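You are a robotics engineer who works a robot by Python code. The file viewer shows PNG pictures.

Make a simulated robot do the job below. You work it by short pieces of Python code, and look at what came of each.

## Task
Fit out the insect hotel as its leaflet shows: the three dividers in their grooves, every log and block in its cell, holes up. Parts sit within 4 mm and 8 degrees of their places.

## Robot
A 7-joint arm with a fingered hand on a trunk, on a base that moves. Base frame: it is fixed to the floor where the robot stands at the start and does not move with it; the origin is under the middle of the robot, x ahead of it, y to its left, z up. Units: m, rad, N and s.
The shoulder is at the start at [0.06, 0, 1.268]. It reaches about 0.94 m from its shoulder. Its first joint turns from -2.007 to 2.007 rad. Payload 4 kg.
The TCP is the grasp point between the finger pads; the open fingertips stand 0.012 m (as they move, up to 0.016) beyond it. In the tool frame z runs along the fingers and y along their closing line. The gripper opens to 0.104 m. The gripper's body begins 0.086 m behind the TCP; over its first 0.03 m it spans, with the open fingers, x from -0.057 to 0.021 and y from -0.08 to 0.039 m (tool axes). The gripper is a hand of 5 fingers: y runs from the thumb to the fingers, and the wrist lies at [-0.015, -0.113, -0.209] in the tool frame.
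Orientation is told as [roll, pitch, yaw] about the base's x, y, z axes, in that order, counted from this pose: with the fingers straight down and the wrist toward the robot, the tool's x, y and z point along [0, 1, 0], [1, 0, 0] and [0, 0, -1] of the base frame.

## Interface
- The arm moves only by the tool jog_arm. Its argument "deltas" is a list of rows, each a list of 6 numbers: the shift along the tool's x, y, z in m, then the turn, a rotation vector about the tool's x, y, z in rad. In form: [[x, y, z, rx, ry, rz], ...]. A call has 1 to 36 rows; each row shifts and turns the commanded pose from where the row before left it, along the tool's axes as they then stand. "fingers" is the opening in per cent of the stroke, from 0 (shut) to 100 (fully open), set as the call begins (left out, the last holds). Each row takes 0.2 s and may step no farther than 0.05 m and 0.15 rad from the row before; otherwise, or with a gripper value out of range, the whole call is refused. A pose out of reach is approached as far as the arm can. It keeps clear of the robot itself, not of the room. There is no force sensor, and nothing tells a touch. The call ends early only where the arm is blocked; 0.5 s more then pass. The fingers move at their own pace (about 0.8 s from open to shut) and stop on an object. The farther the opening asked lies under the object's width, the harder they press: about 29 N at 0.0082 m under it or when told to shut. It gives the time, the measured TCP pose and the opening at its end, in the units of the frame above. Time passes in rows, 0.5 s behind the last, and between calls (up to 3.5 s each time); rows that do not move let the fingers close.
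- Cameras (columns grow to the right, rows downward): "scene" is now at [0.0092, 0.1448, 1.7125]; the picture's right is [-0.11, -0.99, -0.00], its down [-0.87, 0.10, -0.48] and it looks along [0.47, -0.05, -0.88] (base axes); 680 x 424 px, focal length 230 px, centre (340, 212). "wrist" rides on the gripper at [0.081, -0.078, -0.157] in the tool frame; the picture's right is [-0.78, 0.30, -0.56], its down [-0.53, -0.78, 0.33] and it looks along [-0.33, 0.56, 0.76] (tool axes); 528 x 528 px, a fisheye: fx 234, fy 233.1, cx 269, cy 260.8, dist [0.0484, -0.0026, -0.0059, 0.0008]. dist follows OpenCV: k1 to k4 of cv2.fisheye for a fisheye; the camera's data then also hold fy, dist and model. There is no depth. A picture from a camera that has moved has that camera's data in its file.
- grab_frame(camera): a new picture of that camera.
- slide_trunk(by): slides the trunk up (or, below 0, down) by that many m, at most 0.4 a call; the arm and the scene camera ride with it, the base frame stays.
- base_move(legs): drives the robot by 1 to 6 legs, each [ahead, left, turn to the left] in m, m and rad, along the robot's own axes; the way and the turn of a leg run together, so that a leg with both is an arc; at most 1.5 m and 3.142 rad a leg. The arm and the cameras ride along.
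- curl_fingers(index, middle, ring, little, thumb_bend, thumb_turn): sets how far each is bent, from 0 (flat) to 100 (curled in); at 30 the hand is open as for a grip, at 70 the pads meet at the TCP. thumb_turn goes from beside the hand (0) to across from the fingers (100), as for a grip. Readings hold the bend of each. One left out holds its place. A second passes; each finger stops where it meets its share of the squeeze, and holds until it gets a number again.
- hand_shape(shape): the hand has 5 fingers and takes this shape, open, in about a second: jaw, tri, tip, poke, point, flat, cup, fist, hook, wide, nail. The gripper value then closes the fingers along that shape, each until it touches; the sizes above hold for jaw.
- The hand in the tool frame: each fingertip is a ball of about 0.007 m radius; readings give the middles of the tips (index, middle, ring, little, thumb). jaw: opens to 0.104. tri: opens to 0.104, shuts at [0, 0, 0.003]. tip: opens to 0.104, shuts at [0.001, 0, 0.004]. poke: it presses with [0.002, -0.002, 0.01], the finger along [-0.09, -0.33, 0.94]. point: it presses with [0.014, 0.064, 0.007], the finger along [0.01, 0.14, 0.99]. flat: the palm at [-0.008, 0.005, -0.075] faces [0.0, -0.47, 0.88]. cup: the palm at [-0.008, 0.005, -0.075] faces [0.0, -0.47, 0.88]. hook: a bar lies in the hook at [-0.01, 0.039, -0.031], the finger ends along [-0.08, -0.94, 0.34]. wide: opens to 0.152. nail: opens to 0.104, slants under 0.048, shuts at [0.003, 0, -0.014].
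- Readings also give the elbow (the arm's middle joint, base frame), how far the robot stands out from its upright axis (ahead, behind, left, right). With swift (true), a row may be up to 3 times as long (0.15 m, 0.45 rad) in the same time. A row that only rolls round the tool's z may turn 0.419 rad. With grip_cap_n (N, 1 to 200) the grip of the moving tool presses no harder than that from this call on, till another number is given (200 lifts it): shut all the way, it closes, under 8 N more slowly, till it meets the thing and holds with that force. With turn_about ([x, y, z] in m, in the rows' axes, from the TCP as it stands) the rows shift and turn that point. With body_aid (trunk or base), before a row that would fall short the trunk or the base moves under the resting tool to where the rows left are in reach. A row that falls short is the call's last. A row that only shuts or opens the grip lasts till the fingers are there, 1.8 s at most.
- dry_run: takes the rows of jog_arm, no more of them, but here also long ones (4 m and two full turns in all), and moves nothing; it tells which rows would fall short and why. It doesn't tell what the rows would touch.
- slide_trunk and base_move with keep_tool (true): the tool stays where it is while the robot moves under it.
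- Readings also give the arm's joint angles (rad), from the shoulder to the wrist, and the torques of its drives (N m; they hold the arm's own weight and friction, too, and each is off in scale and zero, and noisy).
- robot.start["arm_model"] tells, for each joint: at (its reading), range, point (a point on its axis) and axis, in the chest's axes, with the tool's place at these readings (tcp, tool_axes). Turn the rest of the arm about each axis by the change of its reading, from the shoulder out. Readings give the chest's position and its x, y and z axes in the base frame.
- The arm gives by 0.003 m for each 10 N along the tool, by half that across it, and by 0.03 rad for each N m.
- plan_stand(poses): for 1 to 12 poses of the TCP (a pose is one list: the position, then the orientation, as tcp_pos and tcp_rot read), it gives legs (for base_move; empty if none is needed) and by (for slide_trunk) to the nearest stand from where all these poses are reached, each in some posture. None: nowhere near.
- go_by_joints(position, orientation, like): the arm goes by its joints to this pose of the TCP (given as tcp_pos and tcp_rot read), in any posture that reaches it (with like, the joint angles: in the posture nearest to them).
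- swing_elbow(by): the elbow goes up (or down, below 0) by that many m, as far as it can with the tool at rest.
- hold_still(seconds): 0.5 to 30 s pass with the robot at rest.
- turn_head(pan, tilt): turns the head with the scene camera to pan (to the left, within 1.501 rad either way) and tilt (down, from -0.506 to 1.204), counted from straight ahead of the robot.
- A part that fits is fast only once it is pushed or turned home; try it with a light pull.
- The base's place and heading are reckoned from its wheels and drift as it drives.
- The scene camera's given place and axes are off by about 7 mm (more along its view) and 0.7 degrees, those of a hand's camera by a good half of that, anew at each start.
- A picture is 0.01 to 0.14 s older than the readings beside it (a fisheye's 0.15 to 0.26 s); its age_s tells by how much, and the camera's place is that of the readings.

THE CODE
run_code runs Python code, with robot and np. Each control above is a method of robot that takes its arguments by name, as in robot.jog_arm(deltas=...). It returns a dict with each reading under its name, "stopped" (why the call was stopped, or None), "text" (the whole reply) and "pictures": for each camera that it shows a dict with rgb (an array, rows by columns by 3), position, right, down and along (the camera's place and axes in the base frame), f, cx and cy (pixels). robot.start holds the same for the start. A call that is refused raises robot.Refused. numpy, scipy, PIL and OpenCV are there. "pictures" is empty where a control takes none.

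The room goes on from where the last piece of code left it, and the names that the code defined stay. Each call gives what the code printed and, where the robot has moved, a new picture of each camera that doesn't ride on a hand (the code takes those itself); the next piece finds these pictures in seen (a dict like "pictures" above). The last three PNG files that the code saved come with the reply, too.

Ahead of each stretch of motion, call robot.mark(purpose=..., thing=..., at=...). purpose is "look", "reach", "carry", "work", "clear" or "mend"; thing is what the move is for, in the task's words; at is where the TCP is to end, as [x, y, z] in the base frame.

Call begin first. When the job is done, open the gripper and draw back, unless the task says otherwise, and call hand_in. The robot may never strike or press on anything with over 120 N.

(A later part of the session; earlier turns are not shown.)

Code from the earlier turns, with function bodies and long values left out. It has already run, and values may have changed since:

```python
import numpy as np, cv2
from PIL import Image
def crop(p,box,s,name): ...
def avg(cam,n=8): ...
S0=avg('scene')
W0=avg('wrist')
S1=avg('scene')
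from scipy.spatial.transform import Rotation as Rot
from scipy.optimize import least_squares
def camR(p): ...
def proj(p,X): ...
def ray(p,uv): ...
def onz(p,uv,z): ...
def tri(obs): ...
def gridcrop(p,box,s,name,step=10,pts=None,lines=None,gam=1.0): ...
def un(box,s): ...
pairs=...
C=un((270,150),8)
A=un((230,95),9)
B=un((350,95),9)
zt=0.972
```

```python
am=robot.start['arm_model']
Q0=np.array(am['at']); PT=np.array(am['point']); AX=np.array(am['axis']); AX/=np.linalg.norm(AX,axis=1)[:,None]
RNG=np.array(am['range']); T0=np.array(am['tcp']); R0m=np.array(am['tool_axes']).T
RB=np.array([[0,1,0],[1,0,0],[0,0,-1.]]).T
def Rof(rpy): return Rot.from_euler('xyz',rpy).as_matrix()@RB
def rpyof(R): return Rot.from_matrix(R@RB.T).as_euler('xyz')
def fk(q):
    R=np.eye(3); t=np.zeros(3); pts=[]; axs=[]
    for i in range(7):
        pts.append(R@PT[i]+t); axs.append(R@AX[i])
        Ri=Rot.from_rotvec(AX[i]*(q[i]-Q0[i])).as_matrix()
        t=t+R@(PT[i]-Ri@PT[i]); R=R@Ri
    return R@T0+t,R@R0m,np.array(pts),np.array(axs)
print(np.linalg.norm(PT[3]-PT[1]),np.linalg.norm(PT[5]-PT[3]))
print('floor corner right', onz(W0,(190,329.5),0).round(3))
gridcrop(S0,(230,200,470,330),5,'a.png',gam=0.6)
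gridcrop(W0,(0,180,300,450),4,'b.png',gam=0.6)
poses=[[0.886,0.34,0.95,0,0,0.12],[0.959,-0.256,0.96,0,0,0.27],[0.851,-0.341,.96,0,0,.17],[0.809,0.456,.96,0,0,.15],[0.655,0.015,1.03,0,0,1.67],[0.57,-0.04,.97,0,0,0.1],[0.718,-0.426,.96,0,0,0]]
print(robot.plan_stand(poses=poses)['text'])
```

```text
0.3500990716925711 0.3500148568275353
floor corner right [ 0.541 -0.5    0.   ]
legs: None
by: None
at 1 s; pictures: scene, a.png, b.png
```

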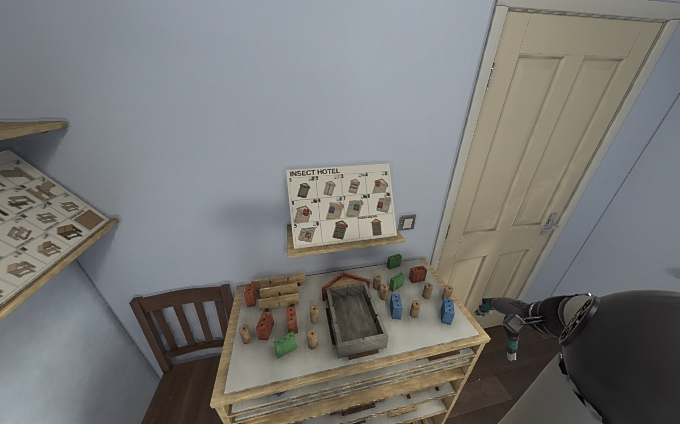

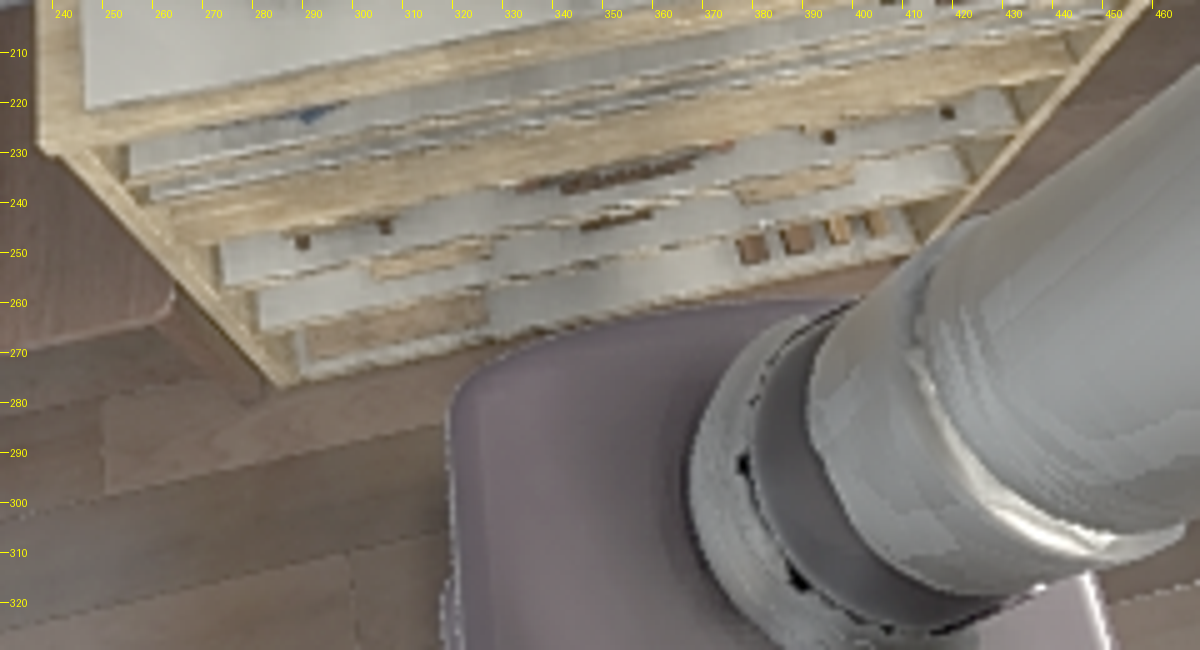

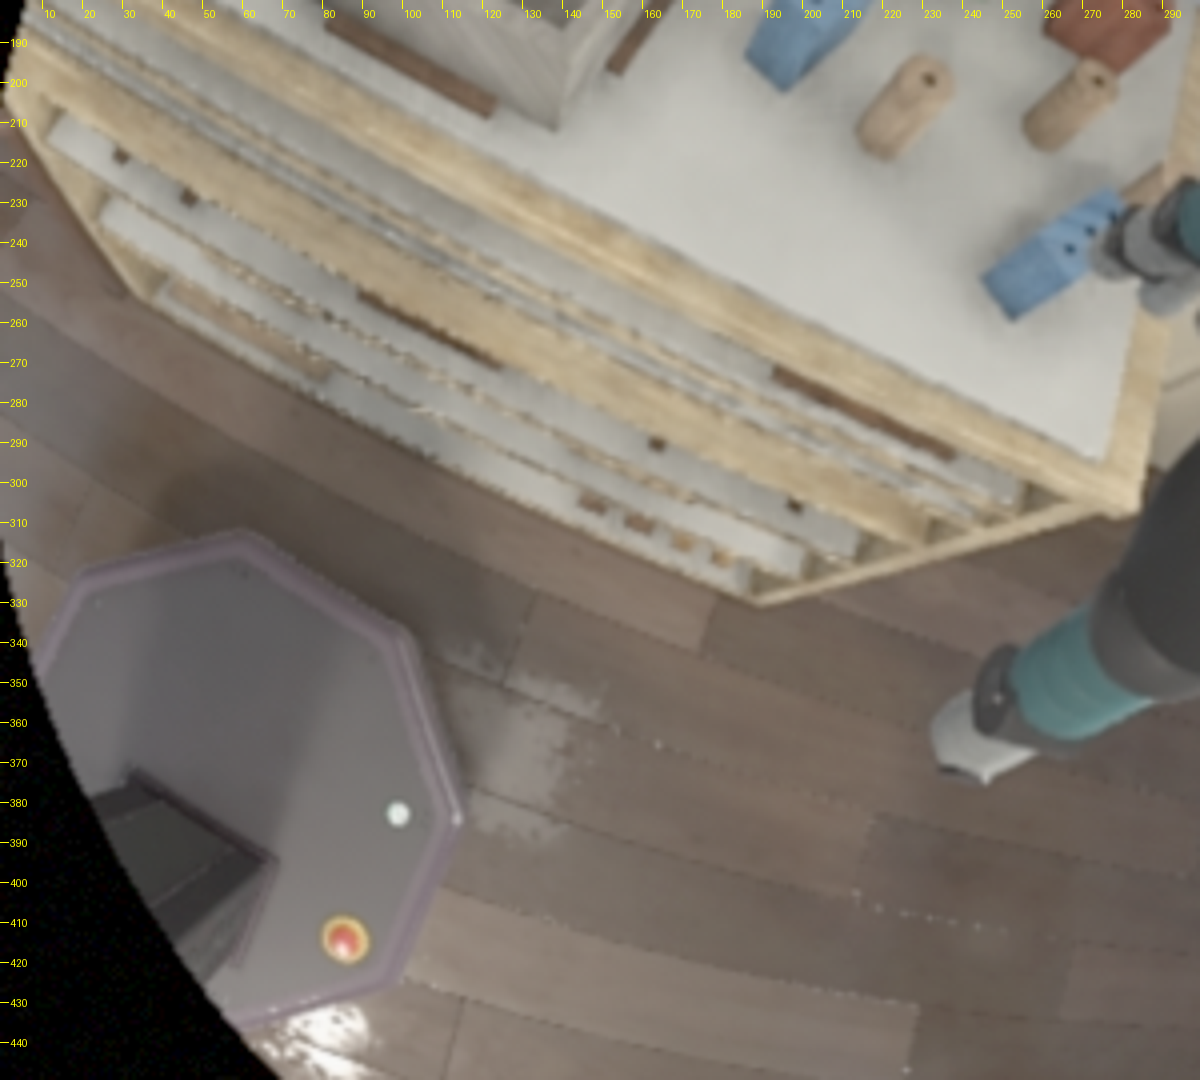

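```python
for ps in ([0],[1],[2],[3],[4],[5],[6],[0,4],[0,4,5],[0,3,4,5],[0,2,3,4,5,6],[1,2,4,5,6],[1,4],[1,5]):
    print(ps,robot.plan_stand(poses=[poses[i] for i in ps])['text'].replace('\n',' '))
def Rz(a): return Rot.from_euler('z',a).as_matrix()
def ik(pos,R,base,q0,it=200):
    # base=(x,y,heading,chest z)
    Rb=Rz(base[2]); p=Rb.T@(np.array(pos)-[base[0],base[1],base[3]]); Rt=Rb.T@R
    def f(q):
        t,Rq,_,_=fk(q)
        return np.r_[(t-p)*100,Rot.from_matrix(Rq@Rt.T).as_rotvec()*30,(q-q0)*0.03]
    s=least_squares(f,np.clip(q0,RNG[:,0]+.021,RNG[:,1]-.021),bounds=(RNG[:,0]+.02,RNG[:,1]-.02),max_nfev=it)
    t,Rq,pts,_=fk(s.x)
    return s.x,np.linalg.norm(t-p),pts@Rb.T+[base[0],base[1],base[3]]
for base in [(0.17,0.0,0.1,1.268),(0.16,0.12,0.1,1.268),(0.19,-0.1,0.1,1.268)]:
    print(base)
    for P in poses:
        q,e,pts=ik(P[:3],Rof(P[3:]),base,Q0); print(P,q.round(2),round(e,4),'elbow',pts[3].round(2),'wrist',pts[5].round(2))
```

```text
[0] legs: [[0.15, 0.15, 0.0]] by: -0.1
[1] legs: [[0.225, -0.525, 0.0]] by: -0.1
[2] legs: [[0.15, -0.225, 0.0]] by: 0.0
[3] legs: [[0.15, 0.15, 0.0]] by: -0.1
[4] legs: [[0.075, 0.0, 0.0]] by: 0.0
[5] legs: [] by: 0.0
[6] legs: [[0.15, -0.075, 0.0]] by: 0.0
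[0, 4] legs: [[0.15, 0.15, 0.0]] by: -0.1
[0, 4, 5] legs: [[0.15, 0.15, 0.0]] by: 0.0
[0, 3, 4, 5] legs: [[0.15, 0.15, 0.0]] by: -0.1
[0, 2, 3, 4, 5, 6] legs: [[0.15, 0.0, 0.0]] by: -0.1
[1, 2, 4, 5, 6] legs: [[0.15, -0.225, 0.0]] by: 0.0
[1, 4] legs: [[0.15, -0.225, 0.0]] by: 0.0
[1, 5] legs: [[0.15, -0.225, 0.0]] by: 0.0
(0.17, 0.0, 0.1, 1.268)
[0.886, 0.34, 0.95, 0, 0, 0.12] [-0.13  1.41  0.7   0.87  1.66 -0.67 -1.99] 0.0 elbow [0.57 0.08 1.32] wrist [0.78 0.31 1.16]
[0.959, -0.256, 0.96, 0, 0, 0.27] [ 0.56  1.69  0.01  0.05  0.5   0.95 -0.93] 0.002 elbow [ 0.54 -0.15  1.23] wrist [ 0.85 -0.3   1.17]
[0.851, -0.341, 0.96, 0, 0, 0.17] [ 0.78  1.33  0.1   0.79  0.62  0.67 -1.27] 0.0 elbow [ 0.49 -0.21  1.35] wrist [ 0.74 -0.37  1.17]
[0.809, 0.456, 0.96, 0, 0, 0.15] [-0.91  1.41 -0.73  0.86  0.5   0.5   0.5 ] 0.0 elbow [0.41 0.3  1.33] wrist [0.7  0.42 1.17]
[0.655, 0.015, 1.03, 0, 0, 1.67] [ 0.69  0.86  0.5   1.69  0.31  0.89 -2.1 ] 0.0 elbow [ 0.45 -0.14  1.5 ] wrist [ 0.68 -0.1   1.24]
[0.57, -0.04, 0.97, 0, 0, 0.1] [ 1.16  0.97  0.77  2.39  0.28 -0.58 -1.1 ] 0.0 elbow [ 0.37 -0.25  1.47] wrist [ 0.46 -0.07  1.18]
[0.718, -0.426, 0.96, 0, 0, 0] [ 1.06  1.18  0.17  1.12  0.72  0.55 -1.5 ] 0.0 elbow [ 0.41 -0.26  1.4 ] wrist [ 0.6  -0.44  1.17]
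(0.16, 0.12, 0.1, 1.268)
[0.886, 0.34, 0.95, 0, 0, 0.12] [ 0.1   1.3   0.63  1.1   1.64 -0.51 -1.99] 0.0 elbow [0.56 0.13 1.36] wrist [0.78 0.31 1.16]
[0.959, -0.256, 0.96, 0, 0, 0.27] [ 0.68  1.69 -0.12  0.05  0.7   0.91 -1.08] 0.0476 elbow [ 0.51 -0.07  1.23] wrist [ 0.8  -0.26  1.17]
[0.851, -0.341, 0.96, 0, 0, 0.17] [ 0.86  1.68 -0.01  0.05  0.6   1.01 -1.14] 0.0202 elbow [ 0.47 -0.11  1.23] wrist [ 0.72 -0.35  1.17]
[0.809, 0.456, 0.96, 0, 0, 0.15] [-0.14  1.22  0.57  1.22  1.56 -0.59 -1.68] 0.0 elbow [0.54 0.2  1.39] wrist [0.7  0.42 1.17]
[0.655, 0.015, 1.03, 0, 0, 1.67] [ 0.83  0.93  0.42  1.49  0.24  1.11 -2.23] 0.0 elbow [ 0.43 -0.06  1.48] wrist [ 0.68 -0.1   1.24]
[0.57, -0.04, 0.97, 0, 0, 0.1] [ 1.5   1.    0.8   2.19  0.35 -0.23 -1.47] 0.0 elbow [ 0.27 -0.16  1.46] wrist [ 0.46 -0.07  1.18]
[0.718, -0.426, 0.96, 0, 0, 0] [ 1.08  1.57  0.07  0.29  0.57  0.98 -1.24] 0.0 elbow [ 0.41 -0.17  1.27] wrist [ 0.6  -0.44  1.17]
(0.19, -0.1, 0.1, 1.268)
[0.886, 0.34, 0.95, 0, 0, 0.12] [-0.35  1.54  0.81  0.56  1.66 -0.82 -2.06] 0.0 elbow [0.56 0.06 1.28] wrist [0.78 0.31 1.16]
[0.959, -0.256, 0.96, 0, 0, 0.27] [ 0.45  1.33  0.05  0.79  0.6   0.56 -1.06] 0.0 elbow [ 0.57 -0.21  1.35] wrist [ 0.85 -0.3   1.17]
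[0.851, -0.341, 0.96, 0, 0, 0.17] [ 0.72  1.15  0.18  1.21  0.73  0.4  -1.38] 0.0 elbow [ 0.51 -0.28  1.41] wrist [ 0.74 -0.37  1.17]
[0.809, 0.456, 0.96, 0, 0, 0.15] [-0.83  1.6  -0.57  0.28  0.09  0.83  0.88] 0.0 elbow [0.46 0.19 1.26] wrist [0.7  0.42 1.17]
[0.655, 0.015, 1.03, 0, 0, 1.67] [ 0.54  0.82  0.56  1.81  0.37  0.71 -1.98] 0.0 elbow [ 0.48 -0.2   1.51] wrist [ 0.68 -0.1   1.24]
[0.57, -0.04, 0.97, 0, 0, 0.1] [ 0.71  0.95  0.71  2.47  0.42 -0.85 -0.81] 0.0 elbow [ 0.48 -0.26  1.47] wrist [ 0.46 -0.07  1.18]
[0.718, -0.426, 0.96, 0, 0, 0] [ 1.12  1.04  0.35  1.52  0.82  0.26 -1.66] 0.0 elbow [ 0.41 -0.35  1.44] wrist [ 0.6  -0.44  1.17]
at 1 s; pictures: scene
```

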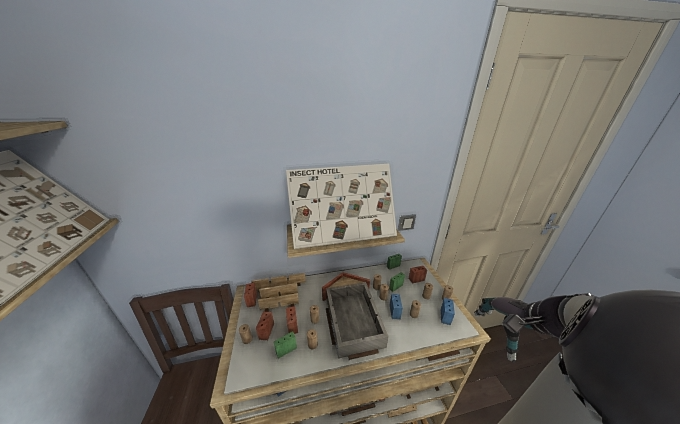

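```python
robot.mark(purpose='reach',thing='long divider',at=[0.53,-0.08,1.207])
r=robot.base_move(legs=[[0.152,0.17,0.1]])
print(r['text'])
S2=avg('scene'); W2=avg('wrist'); last=r
crop(W2,(0,0,528,528),2.2,'a.png')
crop(S2,(280,150,520,330),5,'b.png')
```

```text
time_s: 3.5
tcp_pos: [0.528, -0.0771, 1.2071]
tcp_rot: [-0.001, 0.003, 0.108]
finger_gap: 0.1036
shape: jaw
bend: [30.0, 30.0, 30.0, 30.0, 30.0, 97.0]
fingertips: [[0.0059, 0.0577, 0.0035], [-0.0108, 0.0589, 0.0041], [-0.0277, 0.059, 0.0002], [-0.043, 0.0573, -0.0193], [-0.0007, -0.0588, 0.0021]]
joint angles: [1.283, 0.195, 0.265, 1.969, 0.744, 0.77, -1.522]
joint torques: [0.11, -10.44, 0.59, -6.58, 0.65, -0.02, -0.01]
elbow: [0.2302, 0.1201, 1.6108]
trunk travel left (down, up): [-0.848, 0.142]
robot x, y, heading: [0.1428, 0.1787, 0.109]
stands out: [0.43, 0.276, 0.276, 0.356]
chest position: [0.1439, 0.1766, 1.267]
chest axes: [[0.9943, 0.1068, -0.0007], [-0.1068, 0.9943, 0.0], [0.0007, 0.0001, 1.0]]
head pan, tilt: [-0.112, 0.499]
at 4 s; pictures: scene, a.png, b.png
```

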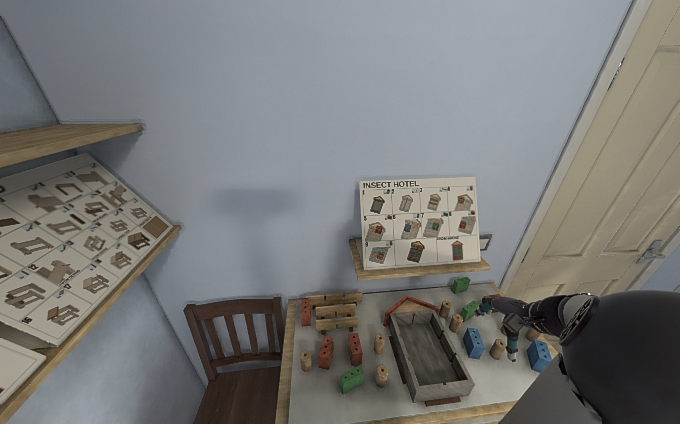

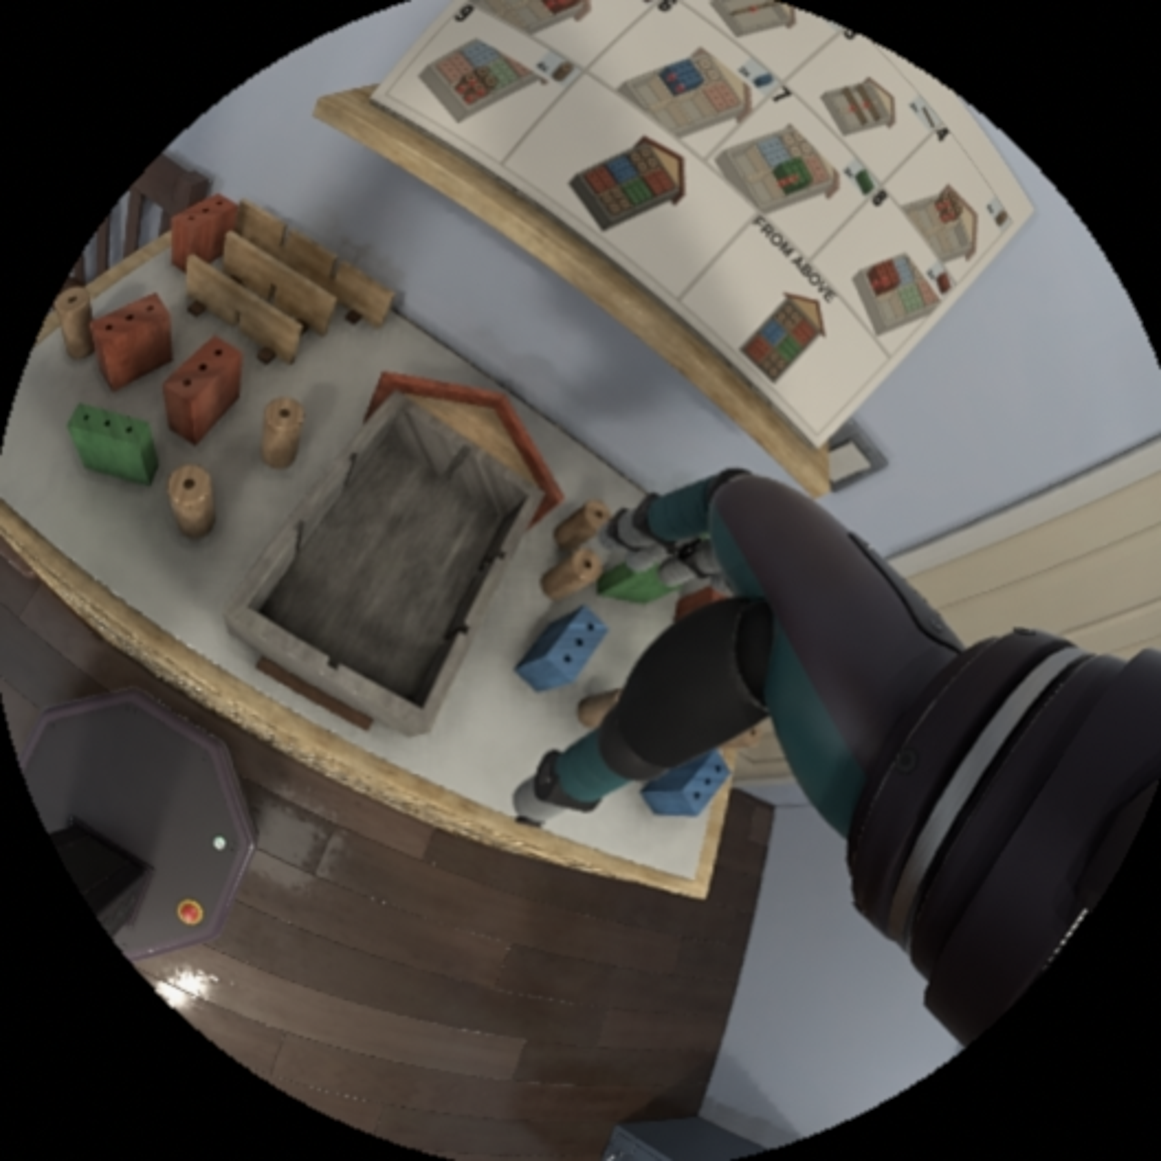

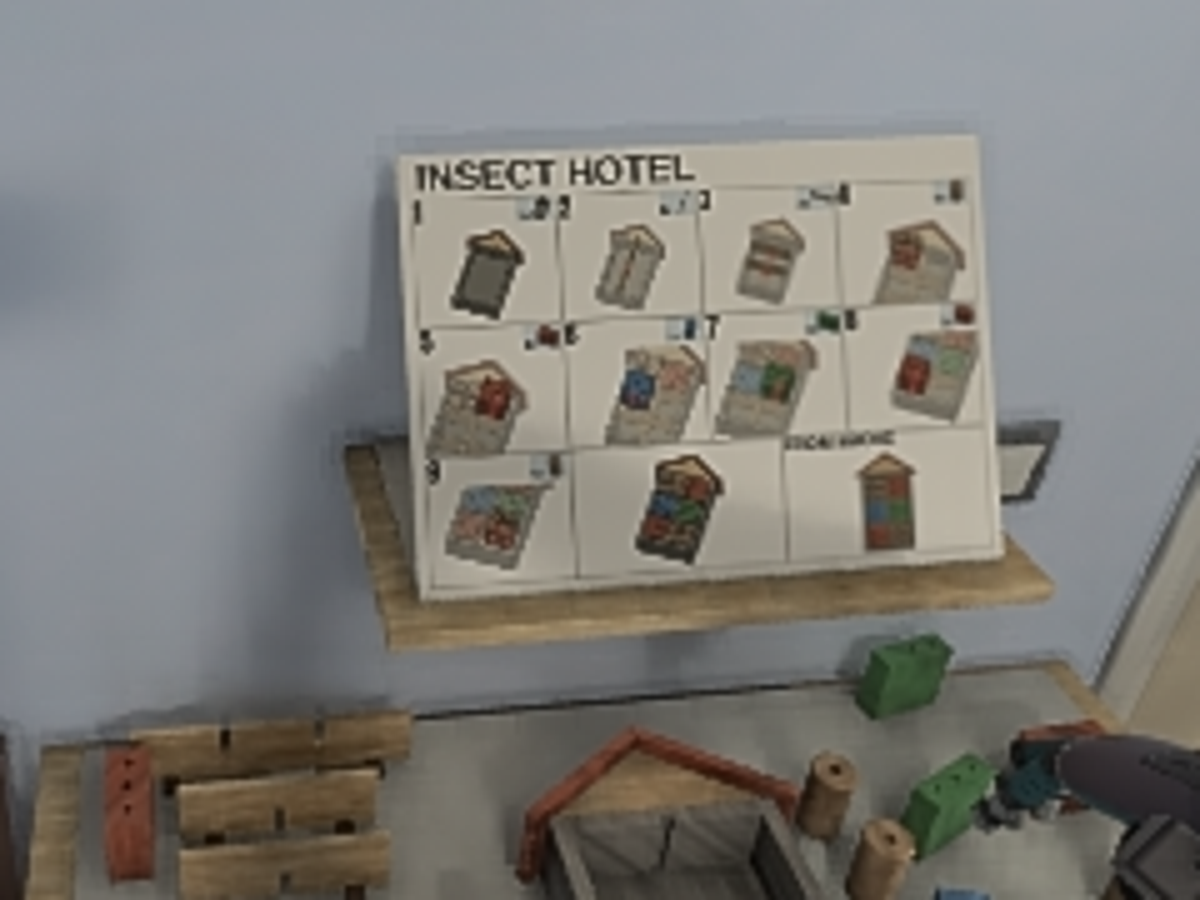

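```python
A=un((0,0),2.2); B=un((280,150),5)
LBL,e1=tri([(W2,A(371,98)),(S2,B(421,600))]); LBR,e2=tri([(W2,A(820,445)),(S2,B(1003,556))]); LTR,e3=tri([(W2,A(1033,208)),(S2,B(975,135))])
print(LBL,LBR,LTR,e1,e2,e3)
print('shelf FL bottom',tri([(W2,A(315,118)),(S2,B(390,650))]))
print('shelf FL top',tri([(W2,A(316,99)),(S2,B(386,625))]))
print('shelf FR bottom',tri([(W2,A(820,497)),(S2,B(1052,598))]))
def rect(p,O,U,V,res,name=None,gam=1,interp=cv2.INTER_CUBIC):
    # O: top-left, U: to the right, V: down
    nu=int(np.linalg.norm(U)/res); nv=int(np.linalg.norm(V)/res)
    a,b=np.meshgrid((np.arange(nu)+.5)/nu,(np.arange(nv)+.5)/nv)
    X=np.array(O)+a[...,None]*np.array(U)+b[...,None]*np.array(V)
    uv=proj(p,X.reshape(-1,3)).reshape(nv,nu,2).astype(np.float32)
    im=cv2.remap(p['rgb'],uv[...,0],uv[...,1],interp)
    if gam!=1: im=(255*(im/255.)**gam).astype(np.uint8)
    if name: Image.fromarray(im).save(name)
    return im
W2=avg('wrist',24)
U=LBR-LBL; V=LBR-LTR
im=rect(W2,LTR-U,U,V,0.0003,interp=cv2.INTER_LANCZOS4)
bl=cv2.GaussianBlur(im,(0,0),5); im2=np.clip(im*2.0-bl*1.0,0,255).astype(np.uint8)
Image.fromarray(im2).save('a.png')
```

```text
[0.75846848 0.23976343 1.21063498] [ 0.80242843 -0.17876118  1.21345282] [ 0.95966708 -0.16540291  1.47245947] [array([ 2.2, -1.3]), array([-0.4,  1.1])] [array([1.5, 0.6]), array([-0.8,  0.3])] [array([2. , 1.2]), array([-1.4,  0.4])]
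shelf FL bottom (array([0.73385404, 0.26169995, 1.18791095]), [array([ 2.5, -1.7]), array([-0.3,  1.4])])
shelf FL top (array([0.7360682 , 0.26565377, 1.20377713]), [array([ 4.5, -3.1]), array([-0.6,  2.4])])
shelf FR bottom (array([ 0.78282335, -0.20936301,  1.1922232 ]), [array([1.2, 0.7]), array([-0.8,  0.2])])
at 4 s; pictures: a.png
```

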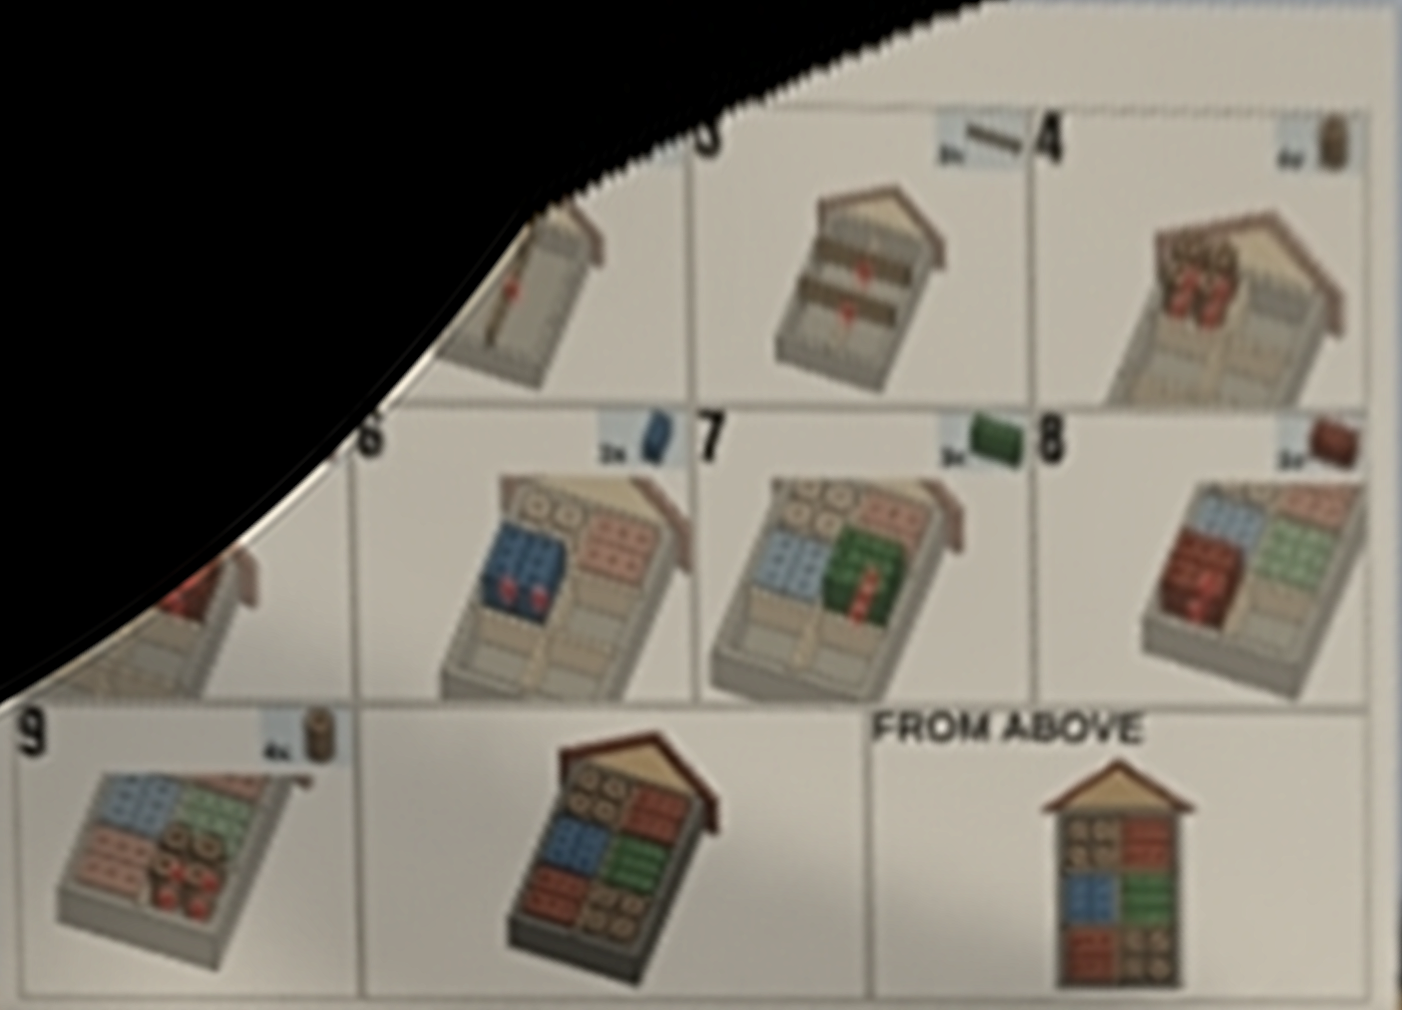

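```python
import pickle
LOG=[]; VIEWS={}
def upd(r):
    global last
    last=r; LOG.append({k:v for k,v in r.items() if k not in('pictures','text')}); return r
def cur(): return np.array(last['tcp_pos'],float),Rof(last['tcp_rot'])
def show(r=None):
    r=r or last
    print('t',r['time_s'],'tcp',r['tcp_pos'],r['tcp_rot'],'gap',r['finger_gap'],'stopped',r['stopped'],'\n q',r['joint angles'],'tau',r['joint torques'],'\n elbow',r['elbow'],'bend',r['bend'],'\n tips',r['fingertips'])
from scipy.spatial.transform import Slerp
from scipy.interpolate import CubicSpline, PchipInterpolator
def mkrows(wps,vmax=0.04,wmax=0.12,start=None,ease=True,corner=0.0):
    # wps: list of (pos,R); rounded polyline, sampled with easing
    p0,R0=start if start is not None else cur()
    Ps=[p0]+[np.array(w[0],float) for w in wps]; Rs=[R0]+[w[1] for w in wps]
    vs=[ (w[2] if len(w)>2 else vmax) for w in wps]
    dur=[max(np.linalg.norm(Ps[i+1]-Ps[i])/vs[i],Rot.from_matrix(Rs[i].T@Rs[i+1]).magnitude()/wmax,1e-3) for i in range(len(wps))]
    T=np.r_[0,np.cumsum(dur)]; sl=Slerp(T,Rot.from_matrix(np.array(Rs))); Ps=np.array(Ps)
    if ease and T[-1]>2:
        n=int(np.ceil(T[-1]+1)); wt=np.ones(n); wt[0]=wt[-1]=0.5
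    else:
        n=max(1,int(np.ceil(T[-1]))); wt=np.ones(n)
    ts=np.minimum(np.cumsum(wt)/wt.sum()*T[-1],T[-1])
    rows=[]; p,R=p0,R0; path=[]
    for t in ts:
        pn=np.array([np.interp(t,T,Ps[:,k]) for k in range(3)]); Rn=sl(t).as_matrix()
        rows.append(list(R.T@(pn-p))+list(Rot.from_matrix(R.T@Rn).as_rotvec())); p,R=pn,Rn; path.append((pn,Rn))
    return [[float(x) for x in r] for r in rows],path
def go(wps,fingers=None,dry=False,hold=0,verbose=True,**kw):
    jk={k:kw.pop(k) for k in ('grip_cap_n','body_aid') if k in kw}
    rows,path=mkrows(wps,**kw); rows+= [[0.]*6]*hold
    if dry: print(len(rows),robot.dry_run(deltas=rows[:36])['text']); return path
    if fingers is not None: jk['fingers']=fingers
    for i in range(0,len(rows),36):
        r=upd(robot.jog_arm(deltas=rows[i:i+36],**jk))
        if r['stopped']: break
    if verbose:
        p,R=cur(); show(); print(' err mm',((p-wps[-1][0])*1000).round(1),'deg',np.degrees(Rot.from_matrix(R@wps[-1][1].T).as_rotvec()).round(2))
    return r
def snap(name,n=6,cam='wrist'):
    p=avg(cam,n); p['tcp'],p['R']=cur(); p['tips']=np.array(last['fingertips']); p['stand']=STAND; p['cam']=cam; VIEWS[name]=p; return p
STAND=1
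W2['tcp'],W2['R']=cur(); W2['stand']=1; W2['cam']='wrist'; VIEWS['W2']=W2
W0['tcp'],W0['R']=np.array(robot.start['tcp_pos']),Rof(robot.start['tcp_rot']); W0['stand']=0; W0['cam']='wrist'; VIEWS['W0']=W0
robot.mark(purpose='reach',thing='long divider',at=[0.62,0.03,1.07])
upd(robot.hand_shape(shape='tri')); show()
go([([0.62,0.03,1.07],Rof([0,0,0.108]))],fingers=40)
W3=snap('W3'); crop(W3,(0,0,528,528),2.2,'a.png')
```

```text
t 4.4 tcp [0.5278, -0.0773, 1.2072] [0.001, 0.002, 0.107] gap 0.1022 stopped None 
 q [1.283, 0.195, 0.265, 1.97, 0.745, 0.77, -1.522] tau [0.19, -10.68, 0.56, -6.54, 0.65, -0.03, -0.03] 
 elbow [0.2292, 0.122, 1.6105] bend [31.0, 30.0, 92.0, 92.0, 30.0, 97.0] 
 tips [[0.0081, 0.0582, 0.0033], [-0.0093, 0.0586, 0.0045], [-0.025, -0.0071, -0.0508], [-0.0372, -0.0086, -0.0557], [-0.0007, -0.0588, 0.0021]]
t 7.1 tcp [0.618, 0.0275, 1.071] [0.001, 0.002, 0.107] gap 0.0412 stopped None 
 q [1.143, 0.567, 0.579, 2.084, 1.054, 0.124, -1.742] tau [-0.2, -13.61, 1.99, -4.48, 0.08, 0.26, 0.04] 
 elbow [0.2988, 0.0187, 1.5619] bend [54.0, 54.0, 95.0, 96.0, 54.0, 100.0] 
 tips [[0.0091, 0.0274, 0.0043], [-0.0091, 0.028, 0.0045], [-0.0255, -0.0065, -0.0549], [-0.0358, -0.0082, -0.0622], [-0.0001, -0.028, 0.0027]]
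 err mm [-2.  -2.5  1. ] deg [ 0.04  0.12 -0.06]
at 7 s; pictures: scene, a.png
```

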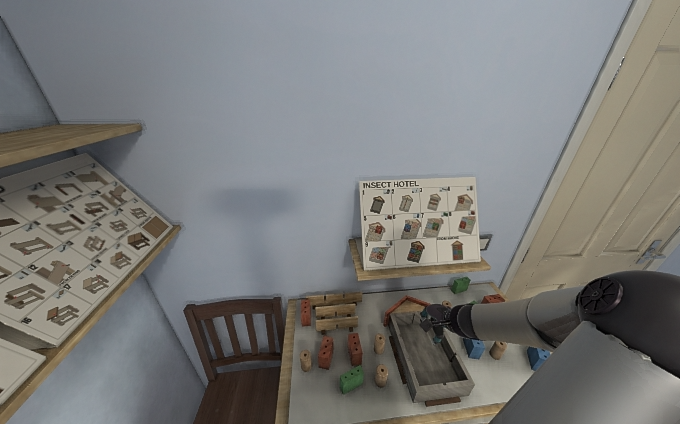

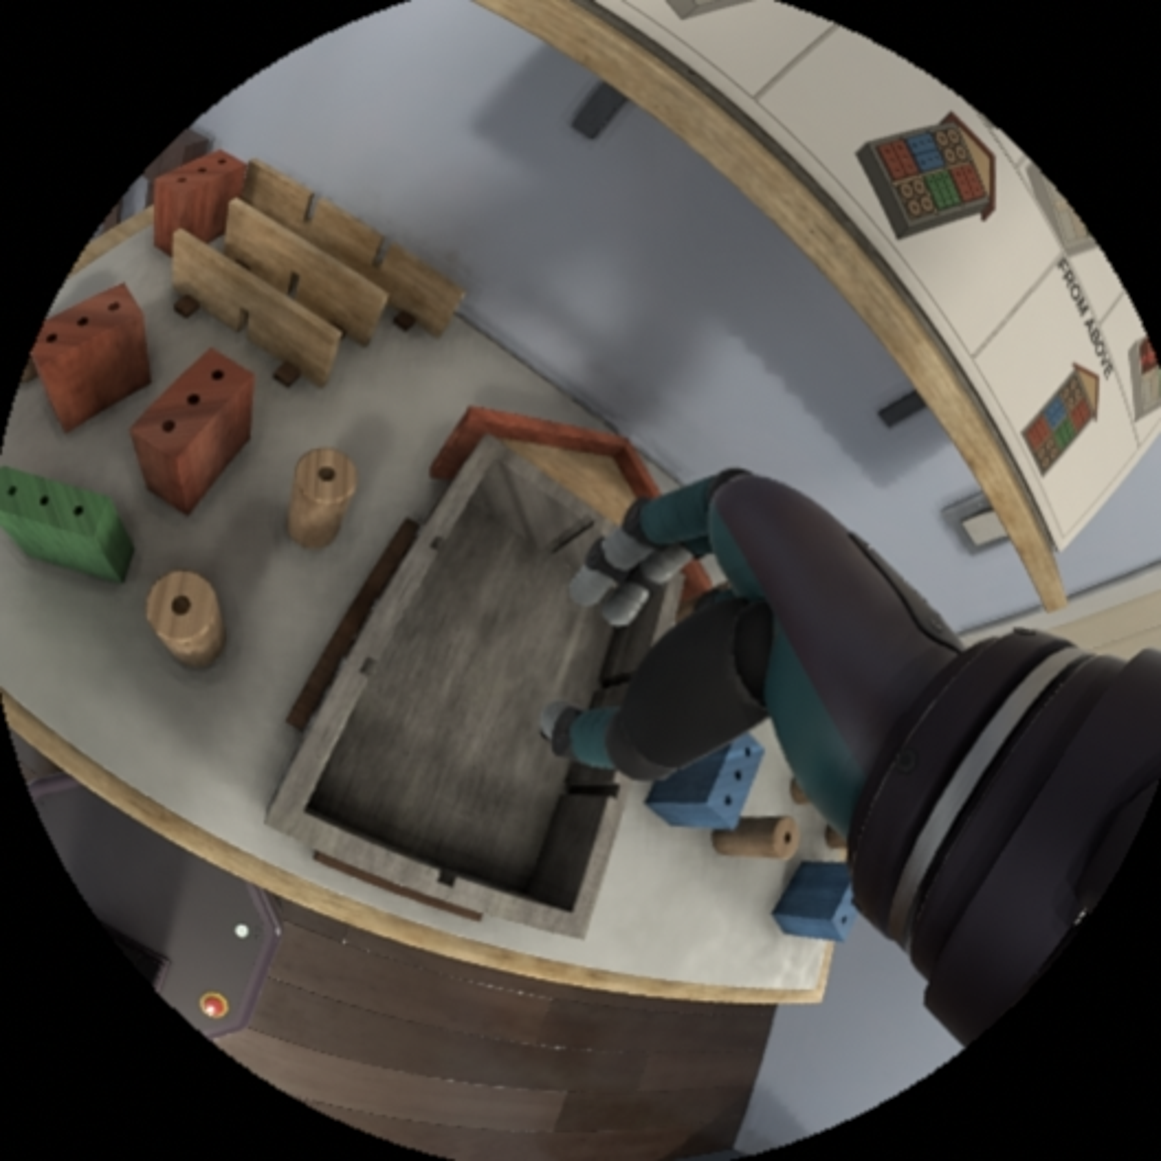

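```python
def avg(cam,n=8):
    rs=[robot.grab_frame(camera=cam) for _ in range(n)]
    ps=[r['pictures'][cam] for r in rs]
    q=dict(ps[-1]); q['rgb']=np.clip(np.mean([p['rgb'].astype(float) for p in ps],0)+.5,0,255).astype(np.uint8)
    if 'tcp_pos' in rs[-1]: upd(rs[-1])
    return q
r=robot.grab_frame(camera='wrist'); print(r['text']); print(r['pictures']['wrist']['position'],W3['position'])
print(W3['R'].T@(W3['position']-W3['tcp']), W2['R'].T@(W2['position']-W2['tcp']), W0['R'].T@(W0['position']-W0['tcp']))
W3=snap('W3',12)
robot.mark(purpose='reach',thing='long divider',at=[0.67,0.27,1.06])
go([([0.67,0.27,1.06],Rof([-0.15,0,0.115]))],fingers=30)
W4=snap('W4',12); show(); crop(W4,(0,0,528,528),2.2,'a.png')
```

```text
taken
[0.5314 0.1009 1.228 ] [0.5314 0.1009 1.228 ]
[ 0.08238555 -0.07857975 -0.15676085] [ 0.08112326 -0.07846503 -0.15724651] [ 0.07997886 -0.07882006 -0.1572    ]
t 9.7 tcp [0.6724, 0.2743, 1.0599] [-0.152, 0.002, 0.118] gap 0.0308 stopped None 
 q [0.586, 0.77, 0.909, 2.047, 1.251, -0.695, -1.559] tau [0.63, -14.22, 3.93, -3.83, -0.5, -0.09, 0.0] 
 elbow [0.4225, 0.0718, 1.5186] bend [58.0, 58.0, 95.0, 96.0, 59.0, 100.0] 
 tips [[0.0084, 0.0227, 0.0042], [-0.0082, 0.0234, 0.0038], [-0.0255, -0.0065, -0.0549], [-0.0362, -0.0076, -0.0609], [0.0, -0.0244, 0.0027]]
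 err mm [ 2.4  4.3 -0.1] deg [-0.13  0.1   0.17]
t 9.7 tcp [0.6724, 0.2743, 1.0599] [-0.152, 0.002, 0.118] gap 0.0308 stopped None 
 q [0.586, 0.77, 0.909, 2.047, 1.251, -0.695, -1.559] tau [0.63, -14.22, 3.93, -3.83, -0.5, -0.09, 0.0] 
 elbow [0.4225, 0.0718, 1.5186] bend [58.0, 58.0, 95.0, 96.0, 59.0, 100.0] 
 tips [[0.0084, 0.0227, 0.0042], [-0.0082, 0.0234, 0.0038], [-0.0255, -0.0065, -0.0549], [-0.0362, -0.0076, -0.0609], [0.0, -0.0244, 0.0027]]
at 10 s; pictures: scene, a.png
```

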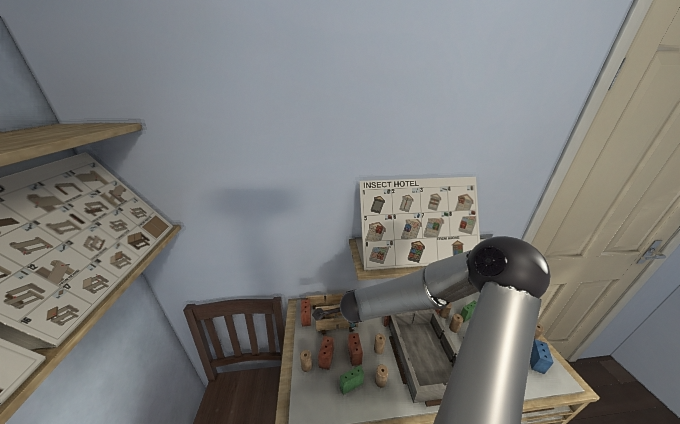

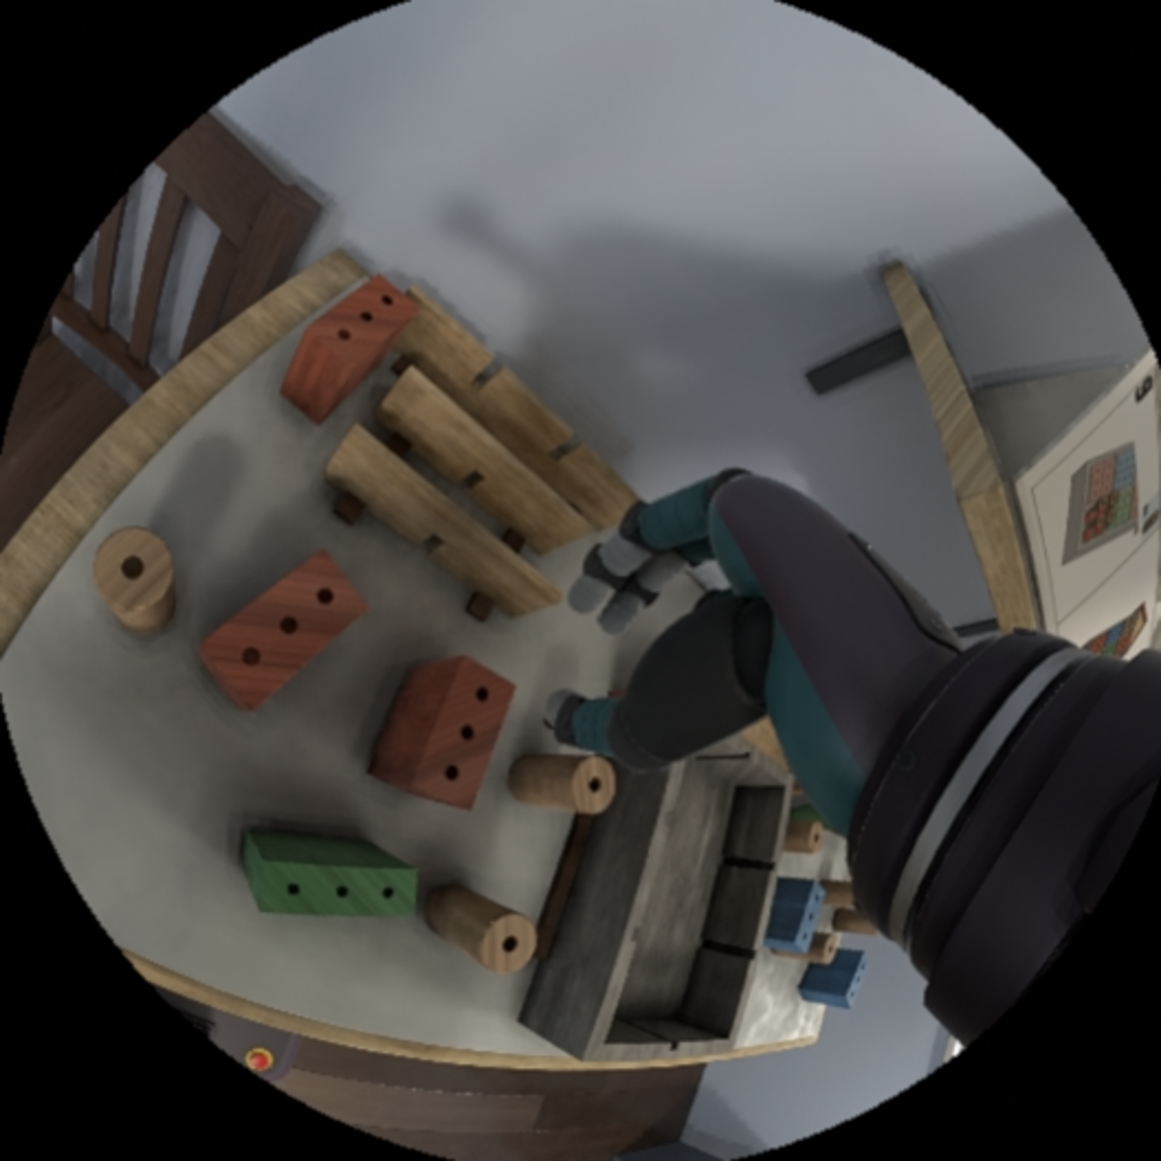

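```python
for n in ('W0','W2','W3','W4'):
    p=VIEWS[n]; print(n,(p['R'].T@(p['position']-p['tcp'])).round(4),(camR(p)@p['R']).round(4).ravel())
def blob(p,uv,rad=None,zt=0.972):
    # dark-blob centre near pixel uv, computed on the plane z=zt
    X=onz(p,uv,zt); res=0.0002
    for it in range(3):
        h=0.009
        im=rect(p,X+[h,h,0],[0,-2*h,0],[-2*h,0,0],res).astype(float).max(2)
        n=im.shape[0]; yy,xx=np.mgrid[:n,:im.shape[1]]; cx=(im.shape[1]-1)/2; cy=(n-1)/2
        rr=np.hypot(xx-cx,yy-cy)*res
        bg=np.median(im[(rr>0.0065)&(rr<0.0085)]); mn=im[rr<0.005].min()
        wgt=np.clip((bg*0.65+mn*0.35)-im,0,None)*(rr<0.0065)
        if wgt.sum()==0: return None
        X=X+[-((wgt*yy).sum()/wgt.sum()-cy)*res,-((wgt*xx).sum()/wgt.sum()-cx)*res,0]
    return proj(p,X)[0]
A=un((0,0),2.2)
man={'W2':{'logA':(285,412),'logB':(189,483),'logG':(74,298),'r1a':(218,351),'r1b':(203,367),'r1c':(187,383),'r2a':(148,307),'r2b':(129,316),'r2c':(110,326),'g1a':(86,417),'g1b':(107,423),'g1c':(129,429),'b1a':(590,627),'b1b':(579,642),'b1c':(567,658),'logC':(598,514),'logD':(588,563),'b2b':(711,780),'b2c':(704,795),'b2a':(718,766),'r3a':(219,202),'r3b':(205,207),'r3c':(190,213)},
'W3':{'logA':(326,474),'logB':(181,605),'r1a':(217,375),'r1b':(194,399),'r1c':(168,426),'r2a':(114,306),'r2b':(83,321),'r2c':(52,338),'g1a':(12,491),'g1b':(44,500),'g1c':(78,510),'b1a':(747,751),'b1b':(738,775),'b1c':(728,800),'logE':(787,837),'r3a':(221,161),'r3b':(202,170),'r3c':(182,180)},
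'W4':{'logA':(594,785),'logB':(510,944),'logG':(132,567),'r1a':(482,694),'r1b':(467,732),'r1c':(452,772),'r2a':(325,596),'r2b':(289,625),'r2c':(251,656),'g1a':(293,889),'g1b':(342,891),'g1c':(388,892),'r3a':(387,300),'r3b':(366,316),'r3c':(344,334),'logD':(813,836),'logE':(826,947),'b1b':(811,916)}}
OBS={}
for v,d in man.items():
    for k,xy in d.items():
        uv=A(*xy); b=blob(VIEWS[v],uv)
        if b is None or np.linalg.norm(b-uv)>1.0: print('bad',v,k,b,uv); b=uv
        OBS[(v,k)]=b
for k in sorted({k for _,k in OBS}):
    o=[(VIEWS[v],uv) for (v,kk),uv in OBS.items() if kk==k]
    if len(o)>1: X,e=tri(o); print(k,X.round(4),e)
```

```text
W0 [ 0.08   -0.0788 -0.1572] [-0.7757  0.2961 -0.5573 -0.5353 -0.7764  0.3326 -0.3342  0.5563  0.7608]
W2 [ 0.0811 -0.0785 -0.1572] [-0.7776  0.2939 -0.5557 -0.5328 -0.7774  0.3343 -0.3338  0.5561  0.7613]
W3 [ 0.0824 -0.0786 -0.1568] [-0.775   0.2961 -0.5583 -0.5359 -0.7761  0.3324 -0.3348  0.5569  0.7602]
W4 [ 0.0798 -0.0794 -0.1562] [-0.7747  0.2968 -0.5582 -0.5363 -0.7762  0.3315 -0.3348  0.5561  0.7606]
bad W2 logG [ 32.38697453 135.8544552 ] [ 33.13636364 134.95454545]
bad W2 r2a [ 67.75994181 139.93891281] [ 66.77272727 139.04545455]
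bad W2 b2b [321.38388661 354.87958597] [322.68181818 354.04545455]
bad W2 b2c [316.46746482 361.28072276] [319.5        360.86363636]
bad W2 b2a [326.08021115 348.94221778] [325.86363636 347.68181818]
bad W2 r3b [93.03395652 95.25832714] [92.68181818 93.59090909]
bad W2 r3c [82.26264886 94.74508665] [85.86363636 96.31818182]
bad W4 logD [370.79974311 380.60308935] [369.04545455 379.5       ]
bad W4 logE [373.47261872 428.08569968] [374.95454545 429.95454545]
b1a [ 0.6948 -0.1696  0.9694] [array([-0., -0.]), array([-0.,  0.])]
b1b [ 0.6757 -0.1681  0.9666] [array([ 0.3, -0. ]), array([-0.2, -0.6]), array([-0.2,  0.5])]
b1c [ 0.6515 -0.1628  0.9699] [array([ 0., -0.]), array([-0., -0.])]
g1a [0.5425 0.2958 0.9694] [array([0.5, 0.1]), array([ 0.6, -1. ]), array([-1.3,  1.4])]
g1b [0.5523 0.2764 0.9694] [array([0.5, 0.2]), array([ 0.6, -1.1]), array([-1.3,  1.4])]
g1c [0.5618 0.2569 0.9694] [array([0.6, 0. ]), array([ 0.5, -1. ]), array([-1.2,  1.3])]
logA [0.6682 0.173  0.9686] [array([0.3, 0.1]), array([ 0.2, -0.8]), array([-0.6,  0.7])]
logB [0.5637 0.1813 0.969 ] [array([0.5, 0. ]), array([ 0.4, -1.1]), array([-0.9,  1.2])]
logD [ 0.7581 -0.1391  0.9609] [array([-0.1,  0.1]), array([ 0., -0.])]
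logE [ 0.66   -0.2656  0.9519] [array([-0.1,  0.1]), array([ 0., -0.])]
logG [0.6083 0.4269 0.9726] [array([ 0.2, -0.1]), array([-0.3,  0.2])]
r1a [0.6704 0.2656 0.9694] [array([0.3, 0. ]), array([ 0.3, -0.8]), array([-0.9,  0.9])]
r1b [0.6489 0.2618 0.9692] [array([ 0.4, -0. ]), array([ 0.4, -0.8]), array([-1.,  1.])]
r1c [0.6278 0.2585 0.9694] [array([0.3, 0.2]), array([ 0.4, -1. ]), array([-0.9,  0.9])]
r2a [0.6558 0.3573 0.9717] [array([0.9, 0.4]), array([-0.2, -1.4]), array([-1.5,  1.1])]
r2b [0.6355 0.3614 0.9702] [array([0.4, 0.1]), array([ 0.5, -0.8]), array([-1.3,  1.1])]
r2c [0.6141 0.3656 0.97  ] [array([0.5, 0.1]), array([ 0.5, -0.8]), array([-1.5,  1.2])]
r3a [0.8133 0.4548 0.9713] [array([0.1, 0.1]), array([ 0.2, -0.4]), array([-0.4,  0.2])]
r3b [0.7901 0.4515 0.9744] [array([0.2, 1.2]), array([-0.1, -1.4]), array([-0.1, -0.3])]
r3c [0.768  0.4487 0.976 ] [array([0.4, 1.6]), array([-0.4, -2. ]), array([-0.1, -0.5])]
at 10 s; pictures: none, as the robot has not moved
```

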